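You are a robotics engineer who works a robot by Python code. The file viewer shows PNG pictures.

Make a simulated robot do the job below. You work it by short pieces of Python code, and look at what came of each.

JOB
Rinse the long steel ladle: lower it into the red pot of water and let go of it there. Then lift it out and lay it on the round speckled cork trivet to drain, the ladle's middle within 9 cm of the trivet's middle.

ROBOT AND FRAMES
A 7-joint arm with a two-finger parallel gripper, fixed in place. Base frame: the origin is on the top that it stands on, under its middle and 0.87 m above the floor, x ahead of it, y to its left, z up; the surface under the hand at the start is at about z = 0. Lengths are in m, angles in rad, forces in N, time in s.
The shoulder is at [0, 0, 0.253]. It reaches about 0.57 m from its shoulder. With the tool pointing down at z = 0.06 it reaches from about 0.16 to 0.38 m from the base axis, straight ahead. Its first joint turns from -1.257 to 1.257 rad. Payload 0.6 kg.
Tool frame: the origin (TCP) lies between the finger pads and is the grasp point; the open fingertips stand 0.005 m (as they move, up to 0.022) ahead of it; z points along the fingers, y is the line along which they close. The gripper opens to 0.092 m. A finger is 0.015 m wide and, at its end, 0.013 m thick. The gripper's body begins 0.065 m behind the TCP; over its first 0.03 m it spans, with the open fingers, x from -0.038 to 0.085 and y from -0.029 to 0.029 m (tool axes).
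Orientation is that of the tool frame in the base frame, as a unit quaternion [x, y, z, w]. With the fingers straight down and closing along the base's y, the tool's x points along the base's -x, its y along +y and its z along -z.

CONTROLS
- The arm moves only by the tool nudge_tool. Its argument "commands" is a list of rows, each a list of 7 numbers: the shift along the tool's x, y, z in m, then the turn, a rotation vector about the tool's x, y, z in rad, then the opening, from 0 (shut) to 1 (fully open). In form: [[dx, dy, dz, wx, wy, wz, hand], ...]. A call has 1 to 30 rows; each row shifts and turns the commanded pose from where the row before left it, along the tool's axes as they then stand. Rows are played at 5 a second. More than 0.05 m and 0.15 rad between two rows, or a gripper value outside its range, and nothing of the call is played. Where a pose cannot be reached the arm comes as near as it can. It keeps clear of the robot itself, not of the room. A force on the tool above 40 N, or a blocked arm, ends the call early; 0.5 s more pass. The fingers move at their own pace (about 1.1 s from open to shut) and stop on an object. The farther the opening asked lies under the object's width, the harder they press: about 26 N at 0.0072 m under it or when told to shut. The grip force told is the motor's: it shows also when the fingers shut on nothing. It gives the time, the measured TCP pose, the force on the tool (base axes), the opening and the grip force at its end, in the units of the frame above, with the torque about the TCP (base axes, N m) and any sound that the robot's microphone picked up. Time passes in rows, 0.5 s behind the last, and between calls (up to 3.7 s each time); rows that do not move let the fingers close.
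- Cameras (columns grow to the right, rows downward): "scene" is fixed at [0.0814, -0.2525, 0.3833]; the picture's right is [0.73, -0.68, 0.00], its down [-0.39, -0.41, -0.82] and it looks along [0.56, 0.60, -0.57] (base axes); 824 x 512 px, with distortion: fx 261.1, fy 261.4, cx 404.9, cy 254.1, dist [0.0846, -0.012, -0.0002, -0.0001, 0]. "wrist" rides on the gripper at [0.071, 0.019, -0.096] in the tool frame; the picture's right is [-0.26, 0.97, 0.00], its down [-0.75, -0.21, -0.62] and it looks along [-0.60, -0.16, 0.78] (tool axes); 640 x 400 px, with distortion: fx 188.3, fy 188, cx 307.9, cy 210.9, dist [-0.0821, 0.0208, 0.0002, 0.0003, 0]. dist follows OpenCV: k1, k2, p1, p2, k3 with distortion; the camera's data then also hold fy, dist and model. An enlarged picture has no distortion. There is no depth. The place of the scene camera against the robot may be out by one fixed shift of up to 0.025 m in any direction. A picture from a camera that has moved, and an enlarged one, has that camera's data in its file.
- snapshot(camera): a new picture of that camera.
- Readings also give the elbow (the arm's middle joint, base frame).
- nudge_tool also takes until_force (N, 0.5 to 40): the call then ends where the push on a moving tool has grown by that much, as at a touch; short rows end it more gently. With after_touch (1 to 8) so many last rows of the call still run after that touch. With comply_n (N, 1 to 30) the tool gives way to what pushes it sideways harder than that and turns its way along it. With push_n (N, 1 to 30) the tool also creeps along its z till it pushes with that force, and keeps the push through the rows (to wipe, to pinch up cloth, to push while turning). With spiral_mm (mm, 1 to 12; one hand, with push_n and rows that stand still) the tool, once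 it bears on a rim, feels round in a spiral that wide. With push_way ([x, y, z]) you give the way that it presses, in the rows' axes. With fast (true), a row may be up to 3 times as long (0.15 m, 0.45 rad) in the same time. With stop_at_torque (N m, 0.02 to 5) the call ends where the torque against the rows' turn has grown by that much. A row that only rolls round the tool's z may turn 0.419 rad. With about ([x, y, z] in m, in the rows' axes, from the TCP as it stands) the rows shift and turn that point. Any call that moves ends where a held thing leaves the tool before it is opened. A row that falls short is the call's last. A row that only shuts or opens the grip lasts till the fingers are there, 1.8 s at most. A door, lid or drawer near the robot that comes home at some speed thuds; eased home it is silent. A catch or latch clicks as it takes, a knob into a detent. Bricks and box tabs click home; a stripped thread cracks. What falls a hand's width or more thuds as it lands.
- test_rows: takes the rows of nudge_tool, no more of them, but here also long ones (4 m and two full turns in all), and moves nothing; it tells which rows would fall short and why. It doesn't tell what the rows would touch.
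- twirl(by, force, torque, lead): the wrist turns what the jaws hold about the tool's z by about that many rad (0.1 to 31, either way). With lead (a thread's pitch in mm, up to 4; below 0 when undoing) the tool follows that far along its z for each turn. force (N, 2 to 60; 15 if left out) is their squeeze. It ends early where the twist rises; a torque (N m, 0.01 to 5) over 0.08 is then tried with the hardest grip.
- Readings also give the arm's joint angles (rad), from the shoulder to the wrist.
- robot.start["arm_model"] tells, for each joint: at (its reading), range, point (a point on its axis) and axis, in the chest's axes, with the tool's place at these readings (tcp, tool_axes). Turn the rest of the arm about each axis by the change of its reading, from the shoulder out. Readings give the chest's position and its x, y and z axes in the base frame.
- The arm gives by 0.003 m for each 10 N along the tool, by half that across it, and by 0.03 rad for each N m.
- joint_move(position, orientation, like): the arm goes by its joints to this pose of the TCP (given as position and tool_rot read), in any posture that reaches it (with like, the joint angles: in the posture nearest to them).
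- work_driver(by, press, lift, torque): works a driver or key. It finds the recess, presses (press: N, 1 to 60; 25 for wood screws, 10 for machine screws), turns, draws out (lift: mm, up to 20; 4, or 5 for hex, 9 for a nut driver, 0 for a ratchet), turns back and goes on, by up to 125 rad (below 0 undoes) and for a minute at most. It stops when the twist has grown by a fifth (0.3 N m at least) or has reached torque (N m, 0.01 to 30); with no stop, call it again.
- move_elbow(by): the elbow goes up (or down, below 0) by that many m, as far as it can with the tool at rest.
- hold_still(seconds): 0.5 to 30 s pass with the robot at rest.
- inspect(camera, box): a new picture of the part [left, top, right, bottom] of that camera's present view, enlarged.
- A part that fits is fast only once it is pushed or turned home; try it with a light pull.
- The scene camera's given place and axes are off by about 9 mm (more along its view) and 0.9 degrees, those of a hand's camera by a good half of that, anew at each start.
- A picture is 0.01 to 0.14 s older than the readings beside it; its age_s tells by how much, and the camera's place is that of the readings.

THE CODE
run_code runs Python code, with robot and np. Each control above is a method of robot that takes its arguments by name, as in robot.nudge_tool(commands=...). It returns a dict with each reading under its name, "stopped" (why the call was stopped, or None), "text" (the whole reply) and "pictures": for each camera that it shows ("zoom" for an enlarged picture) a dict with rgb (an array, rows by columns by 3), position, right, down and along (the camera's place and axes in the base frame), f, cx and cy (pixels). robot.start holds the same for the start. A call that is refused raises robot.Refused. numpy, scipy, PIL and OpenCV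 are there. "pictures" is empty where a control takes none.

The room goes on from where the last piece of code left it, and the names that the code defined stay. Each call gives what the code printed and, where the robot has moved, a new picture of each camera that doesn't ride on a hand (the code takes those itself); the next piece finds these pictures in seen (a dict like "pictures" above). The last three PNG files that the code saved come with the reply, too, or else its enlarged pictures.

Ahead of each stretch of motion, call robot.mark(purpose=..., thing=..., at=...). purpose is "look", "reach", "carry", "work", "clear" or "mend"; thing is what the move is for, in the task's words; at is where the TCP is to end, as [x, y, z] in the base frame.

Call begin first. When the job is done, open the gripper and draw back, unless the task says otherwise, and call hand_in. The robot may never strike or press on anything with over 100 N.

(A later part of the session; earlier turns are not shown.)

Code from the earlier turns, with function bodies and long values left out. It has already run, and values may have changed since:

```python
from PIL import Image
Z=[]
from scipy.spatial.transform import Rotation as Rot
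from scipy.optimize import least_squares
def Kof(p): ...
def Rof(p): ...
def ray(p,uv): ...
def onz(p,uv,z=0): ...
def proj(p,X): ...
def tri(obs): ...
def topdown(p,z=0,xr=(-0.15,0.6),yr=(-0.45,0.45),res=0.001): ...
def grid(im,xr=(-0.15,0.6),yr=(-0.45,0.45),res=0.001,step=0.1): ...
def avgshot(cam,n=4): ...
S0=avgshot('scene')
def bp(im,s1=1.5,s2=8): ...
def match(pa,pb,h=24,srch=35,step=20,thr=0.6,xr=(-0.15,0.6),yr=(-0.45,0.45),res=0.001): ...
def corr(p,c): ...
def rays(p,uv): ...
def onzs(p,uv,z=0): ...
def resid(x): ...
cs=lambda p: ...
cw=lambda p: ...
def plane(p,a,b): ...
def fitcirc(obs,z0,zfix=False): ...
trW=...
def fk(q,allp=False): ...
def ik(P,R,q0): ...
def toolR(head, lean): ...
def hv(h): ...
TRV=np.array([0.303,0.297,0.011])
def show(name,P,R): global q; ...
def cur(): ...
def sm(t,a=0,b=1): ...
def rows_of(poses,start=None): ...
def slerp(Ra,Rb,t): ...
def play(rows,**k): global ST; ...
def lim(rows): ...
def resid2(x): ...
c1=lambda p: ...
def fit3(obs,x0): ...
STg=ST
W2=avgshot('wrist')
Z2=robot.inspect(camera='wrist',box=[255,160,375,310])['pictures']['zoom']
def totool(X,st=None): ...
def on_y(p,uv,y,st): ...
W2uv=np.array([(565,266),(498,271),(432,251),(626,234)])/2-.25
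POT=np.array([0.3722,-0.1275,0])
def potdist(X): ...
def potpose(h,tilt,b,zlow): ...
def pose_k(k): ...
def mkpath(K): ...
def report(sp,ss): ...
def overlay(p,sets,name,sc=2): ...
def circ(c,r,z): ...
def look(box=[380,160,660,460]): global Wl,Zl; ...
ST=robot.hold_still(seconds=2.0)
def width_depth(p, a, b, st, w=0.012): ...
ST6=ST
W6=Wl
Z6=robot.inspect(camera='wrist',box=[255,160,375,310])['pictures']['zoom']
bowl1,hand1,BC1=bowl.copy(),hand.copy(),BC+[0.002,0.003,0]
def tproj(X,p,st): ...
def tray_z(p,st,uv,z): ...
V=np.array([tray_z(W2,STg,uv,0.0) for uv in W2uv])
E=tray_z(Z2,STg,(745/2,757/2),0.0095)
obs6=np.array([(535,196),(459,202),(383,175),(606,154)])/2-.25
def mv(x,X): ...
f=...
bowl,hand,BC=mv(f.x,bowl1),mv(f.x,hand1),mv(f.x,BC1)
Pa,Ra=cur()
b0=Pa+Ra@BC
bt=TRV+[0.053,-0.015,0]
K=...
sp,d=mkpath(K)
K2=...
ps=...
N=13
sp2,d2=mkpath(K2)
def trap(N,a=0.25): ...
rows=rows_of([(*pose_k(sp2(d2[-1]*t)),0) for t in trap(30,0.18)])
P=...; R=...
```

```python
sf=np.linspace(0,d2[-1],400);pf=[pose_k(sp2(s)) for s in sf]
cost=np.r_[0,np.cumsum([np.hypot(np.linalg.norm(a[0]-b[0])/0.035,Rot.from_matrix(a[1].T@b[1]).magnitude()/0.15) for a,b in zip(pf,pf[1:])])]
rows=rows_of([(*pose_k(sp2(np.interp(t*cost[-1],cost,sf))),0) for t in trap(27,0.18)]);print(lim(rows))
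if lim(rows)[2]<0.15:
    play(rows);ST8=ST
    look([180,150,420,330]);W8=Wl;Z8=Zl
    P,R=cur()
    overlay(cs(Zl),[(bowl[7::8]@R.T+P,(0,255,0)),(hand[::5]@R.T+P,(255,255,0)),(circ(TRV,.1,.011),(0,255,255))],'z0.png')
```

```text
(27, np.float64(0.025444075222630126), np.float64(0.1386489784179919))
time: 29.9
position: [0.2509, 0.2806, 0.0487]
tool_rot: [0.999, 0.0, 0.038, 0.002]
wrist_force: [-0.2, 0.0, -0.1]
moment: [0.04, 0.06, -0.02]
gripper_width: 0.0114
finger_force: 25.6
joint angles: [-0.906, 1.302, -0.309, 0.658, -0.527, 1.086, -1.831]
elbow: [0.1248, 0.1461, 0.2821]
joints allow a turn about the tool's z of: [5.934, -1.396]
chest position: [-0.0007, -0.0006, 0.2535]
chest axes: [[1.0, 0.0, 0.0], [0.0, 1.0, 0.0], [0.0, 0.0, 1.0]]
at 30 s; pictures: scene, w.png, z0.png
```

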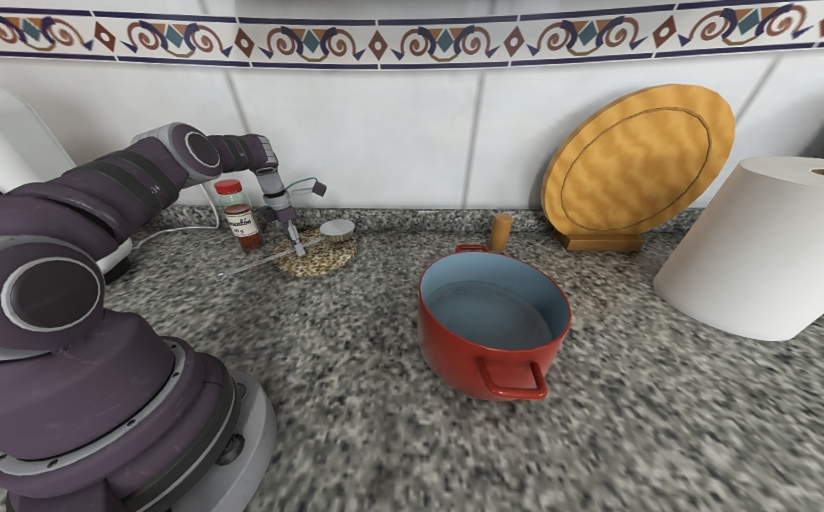

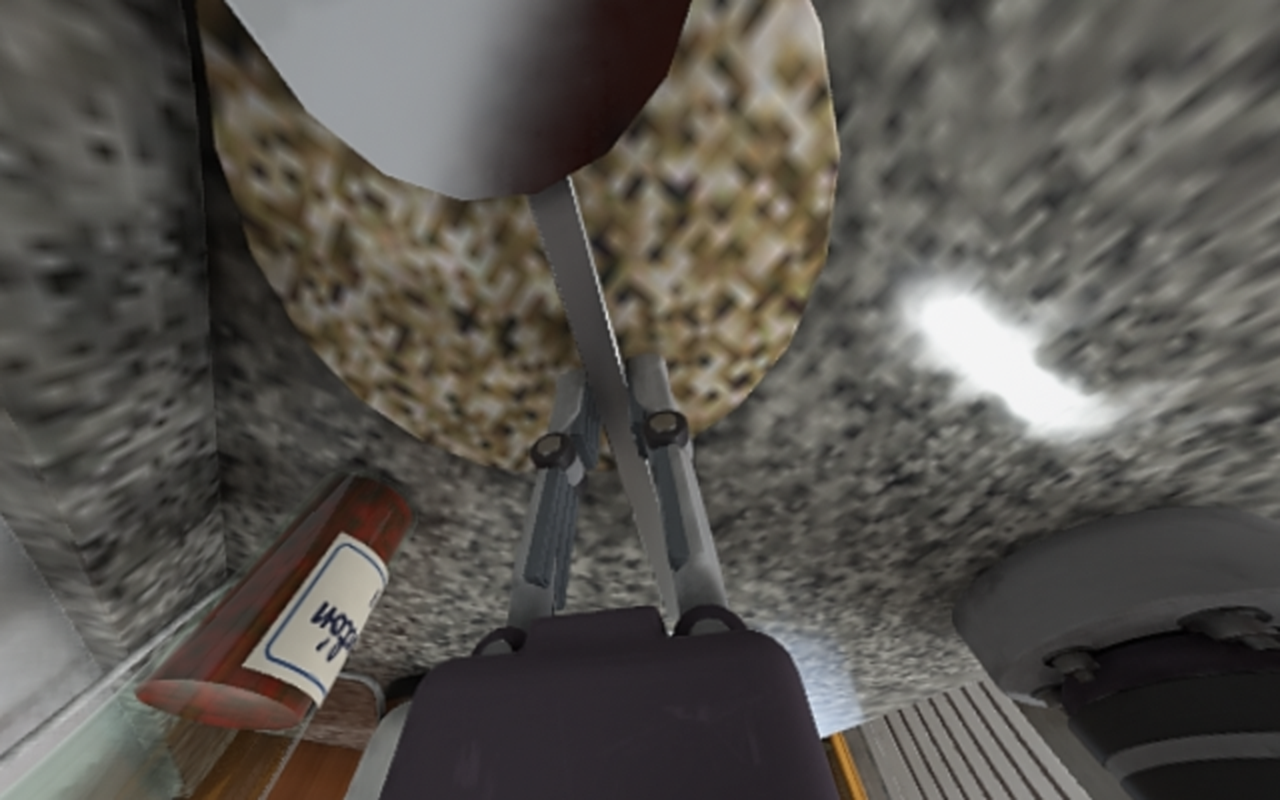

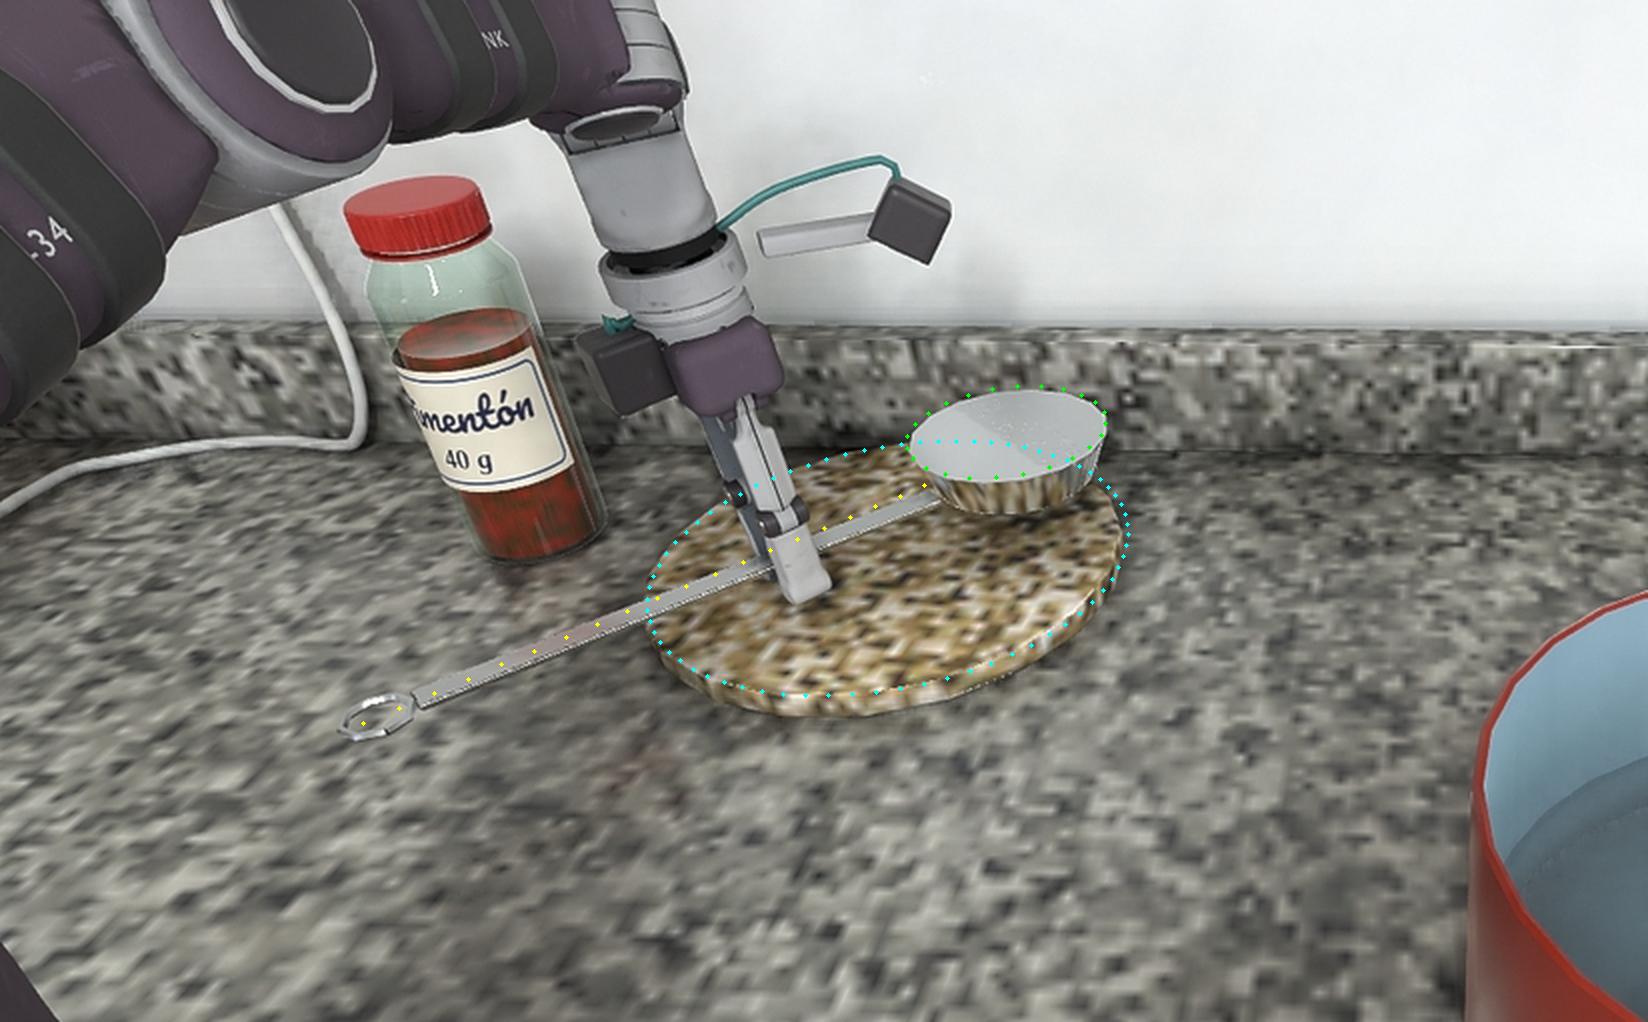

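```python
Z9=robot.inspect(camera='scene',box=[262,212,366,278])['pictures']['zoom']
def ony(p,uv,y):
    o,v=ray(p,uv);return o+v*(y-o[1])/v[1]
P,R=cur()
for uv in [(376,716),(420,698),(600,630),(765,568),(825,544),(935,497)]: print(ony(cs(Z8),np.array(uv)/2-.25,P[1]))
rim8=np.array([(910,450),(925,418),(970,398),(1030,390),(1085,400),(1107,425),(1090,455),(1040,476),(985,483),(935,476)])/2-.25
for z in (0.05,0.055,0.06): print(fitcirc([(cs(Z8),rim8)],z,True))
tr8=np.array([(197,0),(215,135),(250,245),(310,340),(400,425),(495,467),(720,420),(785,350),(828,250),(840,160),(820,30)])/2-.25
print('trivet',fitcirc([(c1(W8),tr8)],0.011,True),fitcirc([(c1(W8),tr8),(cw(Z[5]),trW)],0.011))
c=P+R@BC;print(c)
tips=np.array([[sx*.0075,sy*.012,.021] for sx in(-1,1) for sy in (1,)])@R.T+P;print(tips)
overlay(cs(Z9),[(circ(c,.032,c[2]-.028)[::2],(0,255,0)),(tips,(255,0,255))],'z0.png')
```

```text
[0.1061 0.2806 0.04  ]
[0.12   0.2806 0.0402]
[0.1807 0.2806 0.039 ]
[0.2439 0.2806 0.0377]
[0.2691 0.2806 0.0378]
[0.3188 0.2806 0.0393]
(array([0.3615, 0.2893, 0.0427, 0.05  ]), np.float64(0.0009105217771004717))
(array([0.3572, 0.2807, 0.0421, 0.055 ]), np.float64(0.0008960331698468701))
(array([0.3529, 0.272 , 0.0414, 0.06  ]), np.float64(0.0008815421691412487))
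trivet (array([0.2976, 0.2983, 0.0989, 0.011 ]), np.float64(0.0011388379980644958)) (array([0.2997, 0.2976, 0.0978, 0.0142]), np.float64(0.003358862224215442))
[0.3565 0.2801 0.0577]
[[0.245  0.2685 0.0272]
 [0.26   0.2685 0.0284]]
at 30 s; pictures: z0.png
```

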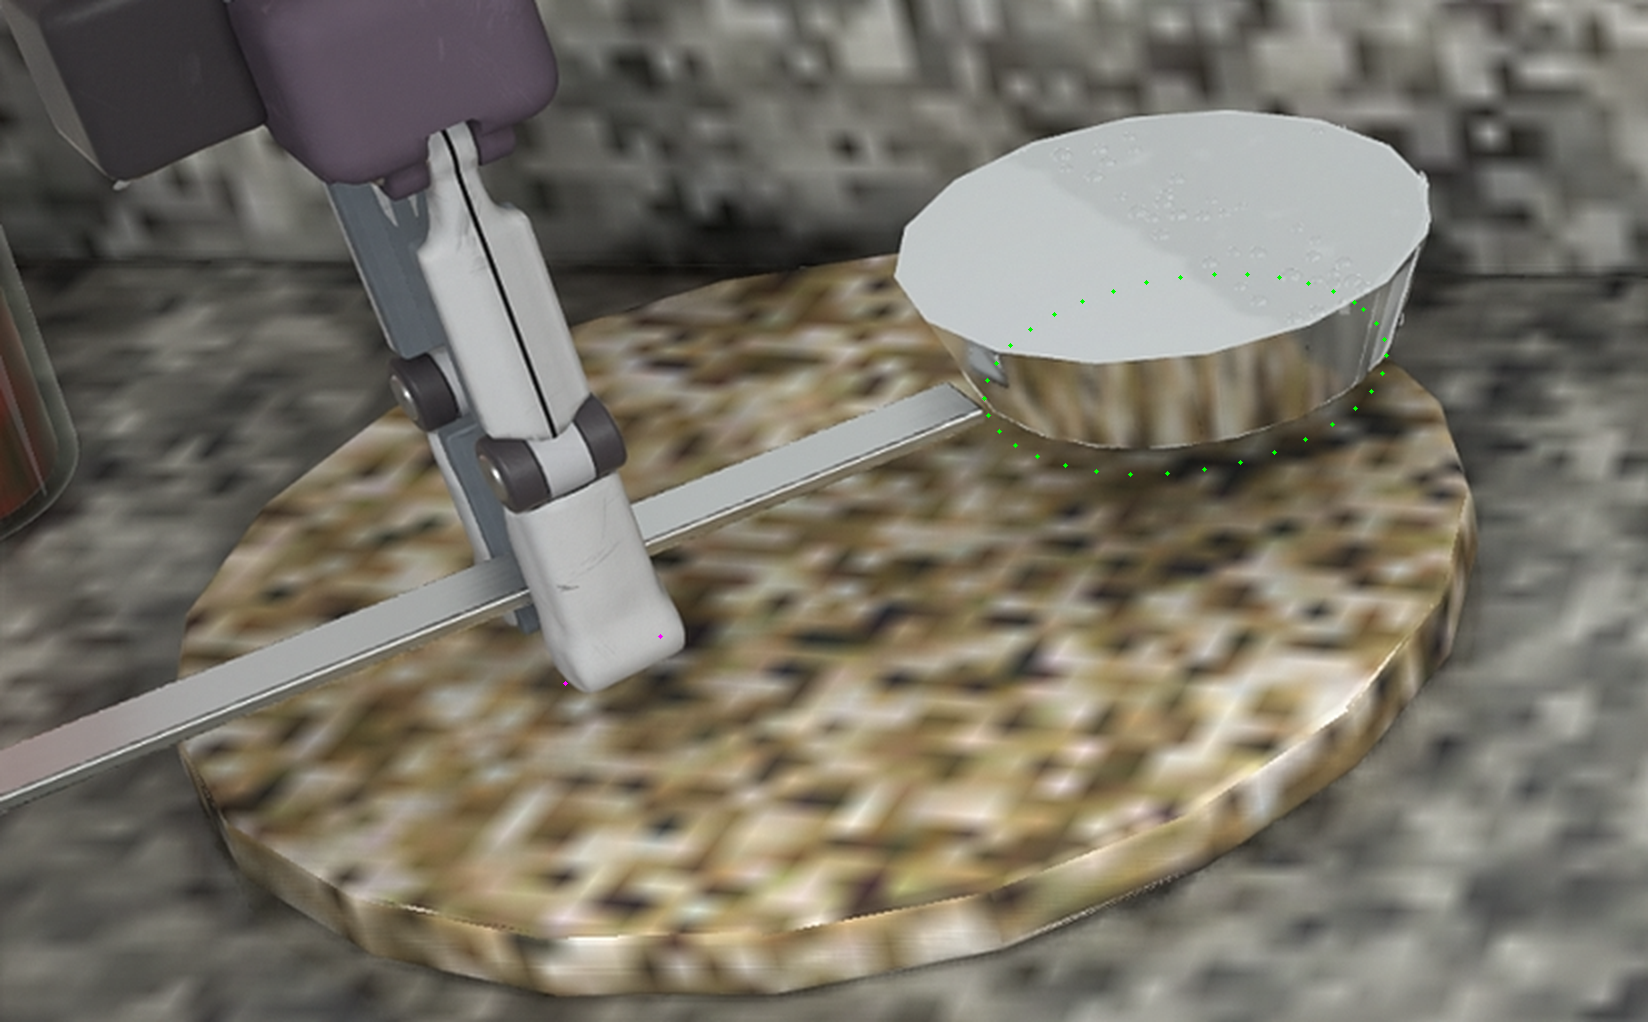

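```python
Pa,Ra=cur()
zs=np.cumsum([.003,.003,.003,.002,.0015,.0015,.0015,.0015])
rows=rows_of([(Pa+[-0.002*min(z/.009,1),0.003*min(z/.009,1),-z],Ra,0) for z in zs])
play(rows,until_force=1.8)
look([200,205,370,300])
```

```text
time: 31.9
position: [0.2482, 0.2831, 0.034]
tool_rot: [0.999, 0.0, 0.038, 0.002]
wrist_force: [1.1, 0.1, -0.2]
moment: [0.01, 0.09, -0.03]
gripper_width: 0.0114
finger_force: 26.5
joint angles: [-0.915, 1.353, -0.305, 0.63, -0.506, 1.066, -1.829]
elbow: [0.1211, 0.1466, 0.2713]
joints allow a turn about the tool's z of: [5.934, -1.396]
chest position: [-0.0007, -0.0006, 0.2535]
chest axes: [[1.0, 0.0, 0.0], [0.0, 1.0, 0.0], [0.0, 0.0, 1.0]]
stopped in row 7: the force on the tool changed by as much as was asked; the commanded pose now lies on the row's line, as far along as the tool got
at 32 s; pictures: scene, w.png, z0.png
```

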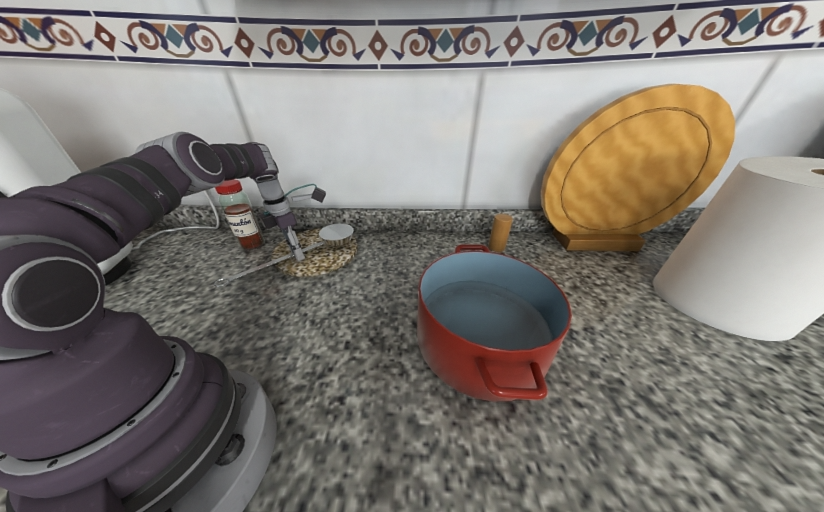

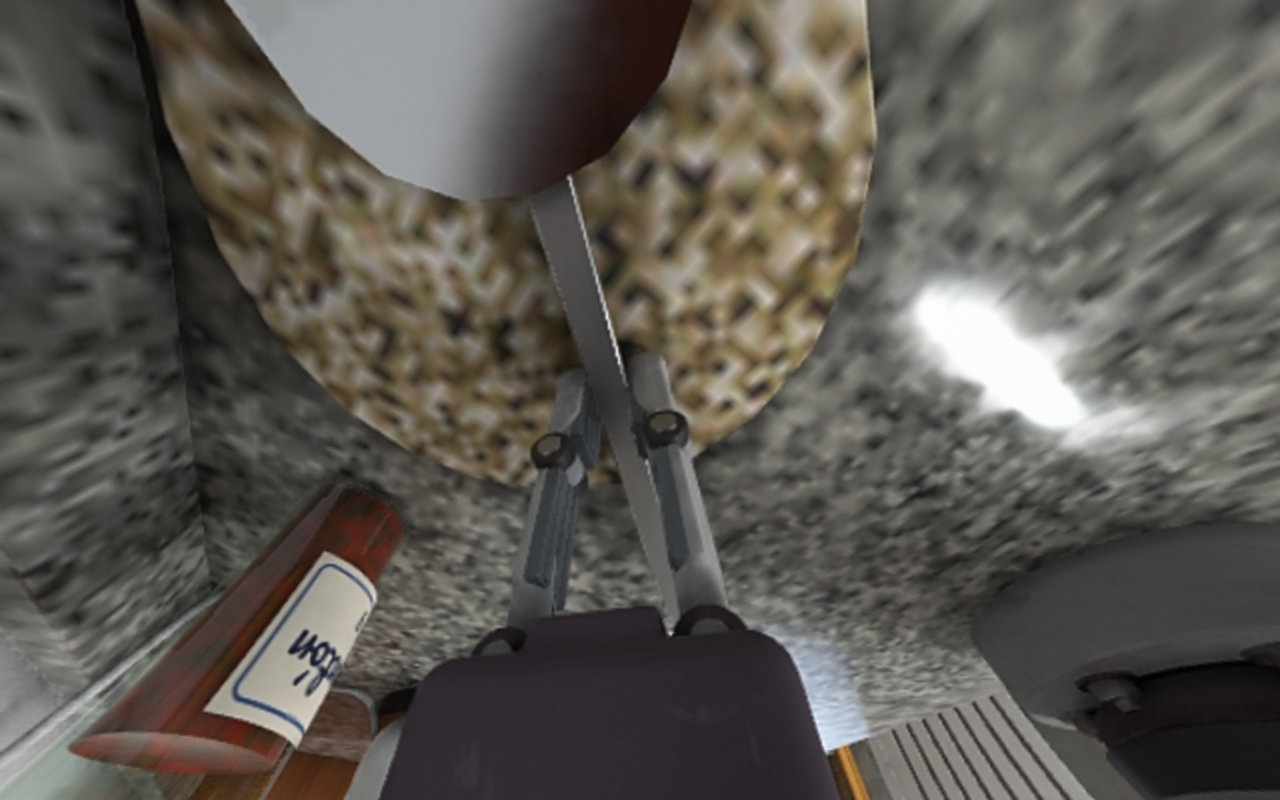

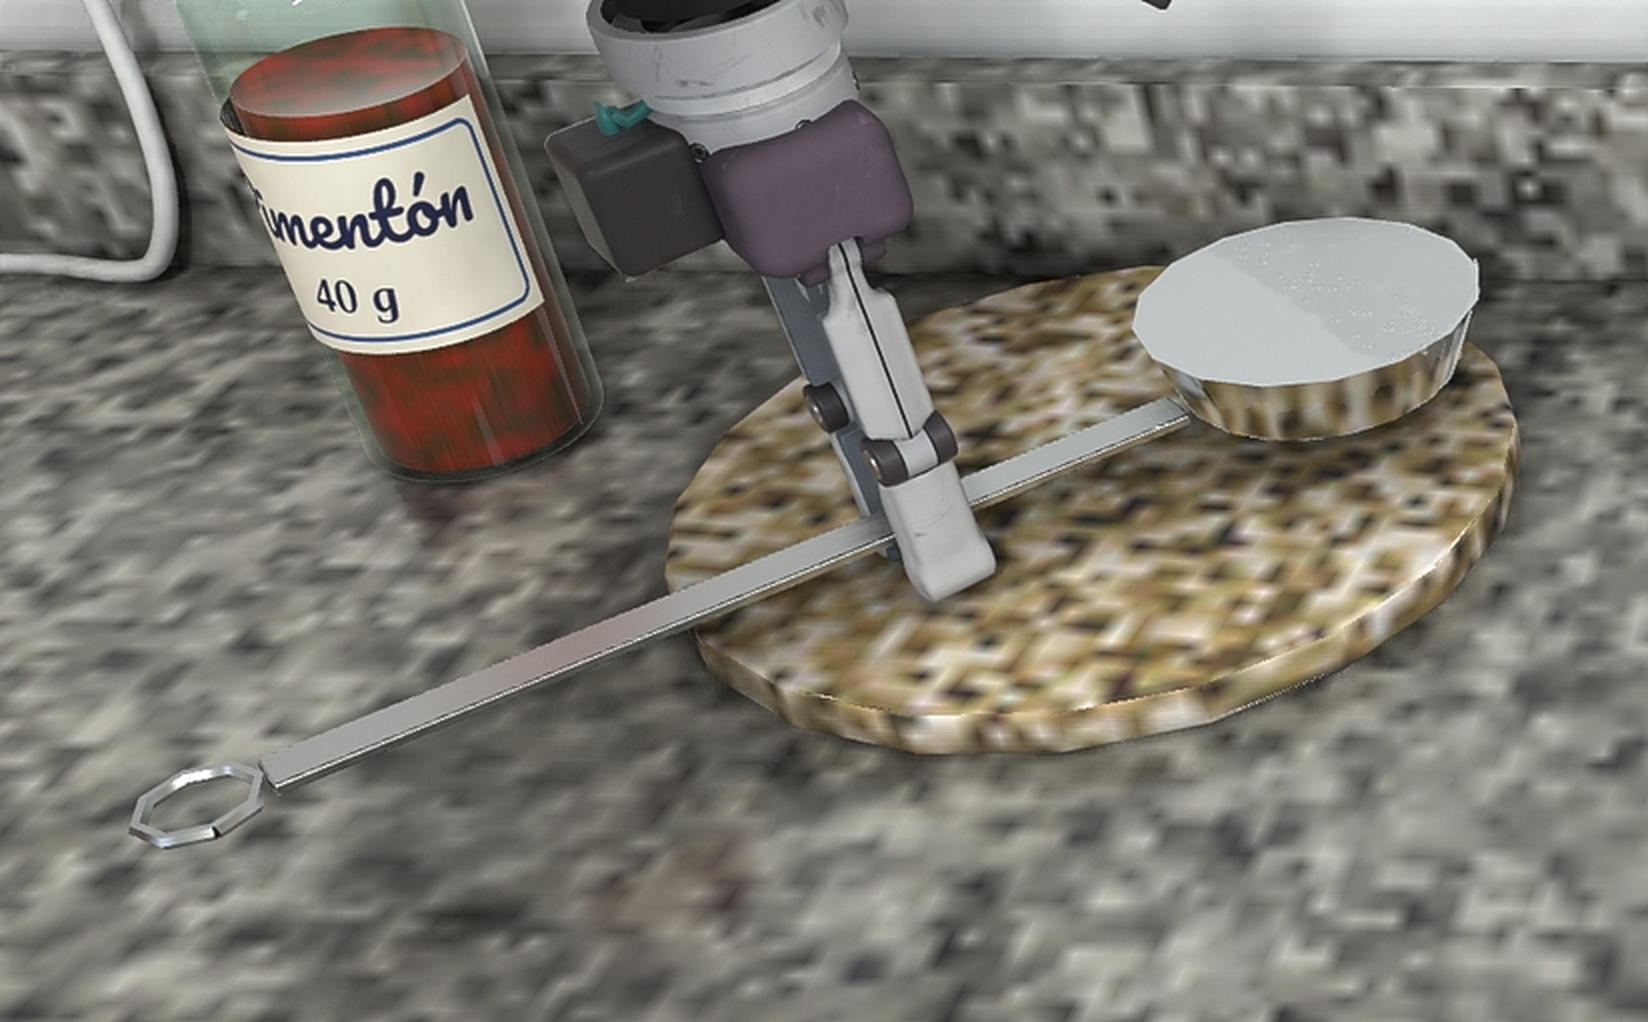

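```python
Pa,Ra=cur();Pe=np.array([0.215,0.235,0.17])
N=10
ps=[(Pa+(Pe-Pa)*[sm(t,.25,1),sm(t,.3,1),sm(t)],Ra,0.55+0.45*sm(t,.2,.9)) for t in np.arange(1,N+1)/N]
rows=[[0,0,0,0,0,0,0.55]]+rows_of(ps)
t_=robot.test_rows(commands=rows)['text'];print(t_)
if 'every row is in reach' in t_:
    robot.mark(purpose='clear',thing='long steel ladle on the cork trivet',at=[float(v) for v in Pe])
    play(rows)
    look([200,205,370,300]);W9=Wl;Z9=Zl
```

```text
every row is in reach
time: 35.2
position: [0.2163, 0.2363, 0.1709]
tool_rot: [0.999, 0.0, 0.038, 0.002]
wrist_force: [-0.4, 0.3, 0.1]
moment: [0.0, -0.01, -0.02]
gripper_width: 0.0915
finger_force: 0.1
joint angles: [-1.089, 0.682, -0.553, 1.236, -0.738, 1.138, -1.789]
elbow: [0.0739, 0.112, 0.3886]
joints allow a turn about the tool's z of: [6.283, -1.745]
chest position: [-0.0007, -0.0006, 0.2535]
chest axes: [[1.0, 0.0, 0.0], [0.0, 1.0, 0.0], [0.0, 0.0, 1.0]]
at 35 s; pictures: scene, w.png, z0.png
```

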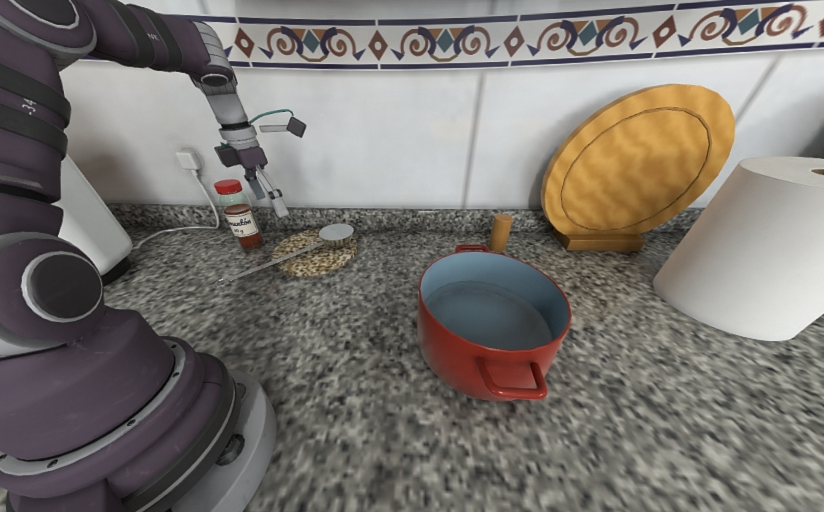

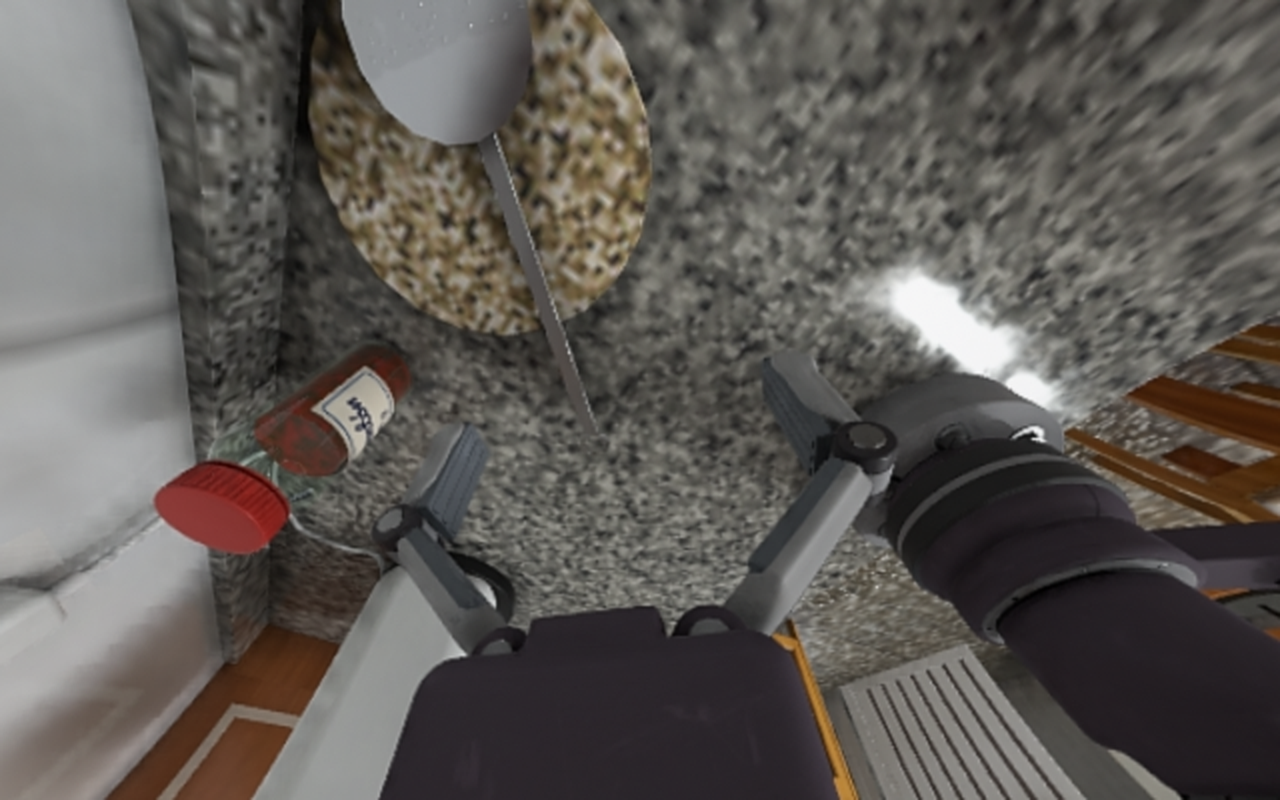

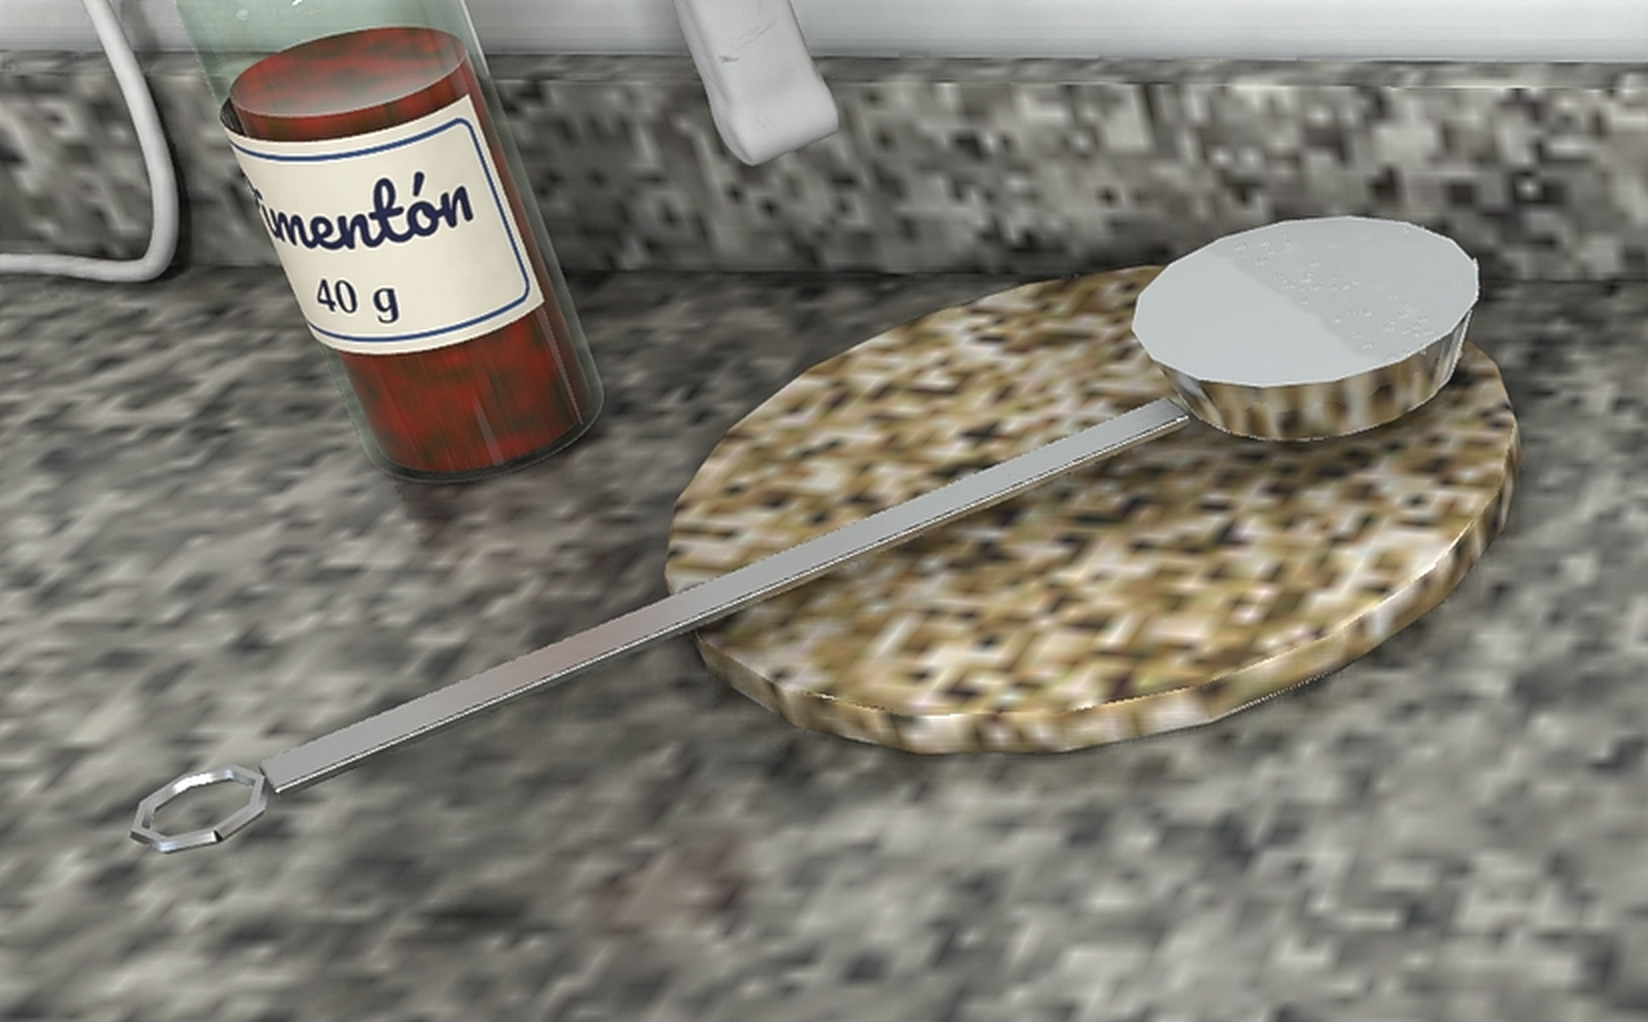

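```python
p=cs(Z9);h=lambda a:np.array(a)/2-.25
t_=fitcirc([(p,h([(666,570),(680,495),(790,380),(950,300),(1140,266),(1495,368),(1515,430),(1470,530),(1330,635),(1100,705),(910,712),(760,680)]))],0.011,True)[0]
b_=fitcirc([(p,h([(1133,325),(1170,265),(1280,222),(1350,216),(1445,238),(1478,290),(1435,337),(1320,380),(1200,380),(1150,358)]))],0.040,True)[0]
e_=onz(p,h((132,828)),0.024);dv=(b_[:2]-e_[:2])/np.linalg.norm(b_[:2]-e_[:2]);mid=(e_[:2]+b_[:2]+dv*b_[2])/2
print('trivet',t_,'bowl',b_,'ring end',e_,'mid',mid,'mid-trivet',np.linalg.norm(mid-t_[:2]),'bowl-trivet',np.linalg.norm(b_[:2]-t_[:2]))
S9=avgshot('scene');Image.fromarray(np.clip(abs(S9['rgb'].astype(int)-S0['rgb'])*3,0,255).astype('u1')).save('diff.png')
```

```text
trivet [0.3009 0.2992 0.1    0.011 ] bowl [0.3558 0.2878 0.042  0.04  ] ring end [0.0919 0.2888 0.024 ] mid [0.2448 0.2882] mid-trivet 0.05718019577463327 bowl-trivet 0.05600439505466478
at 35 s; pictures: diff.png
```

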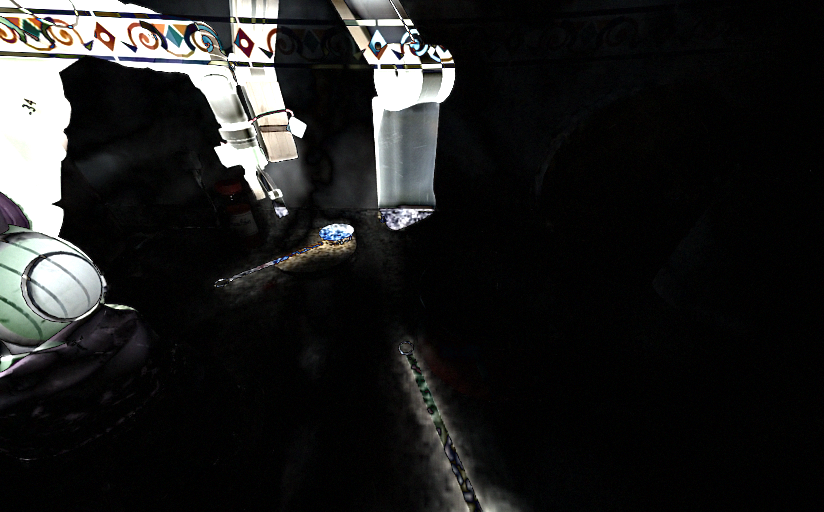

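Request:
hand_in()

```text
Handed in.
```

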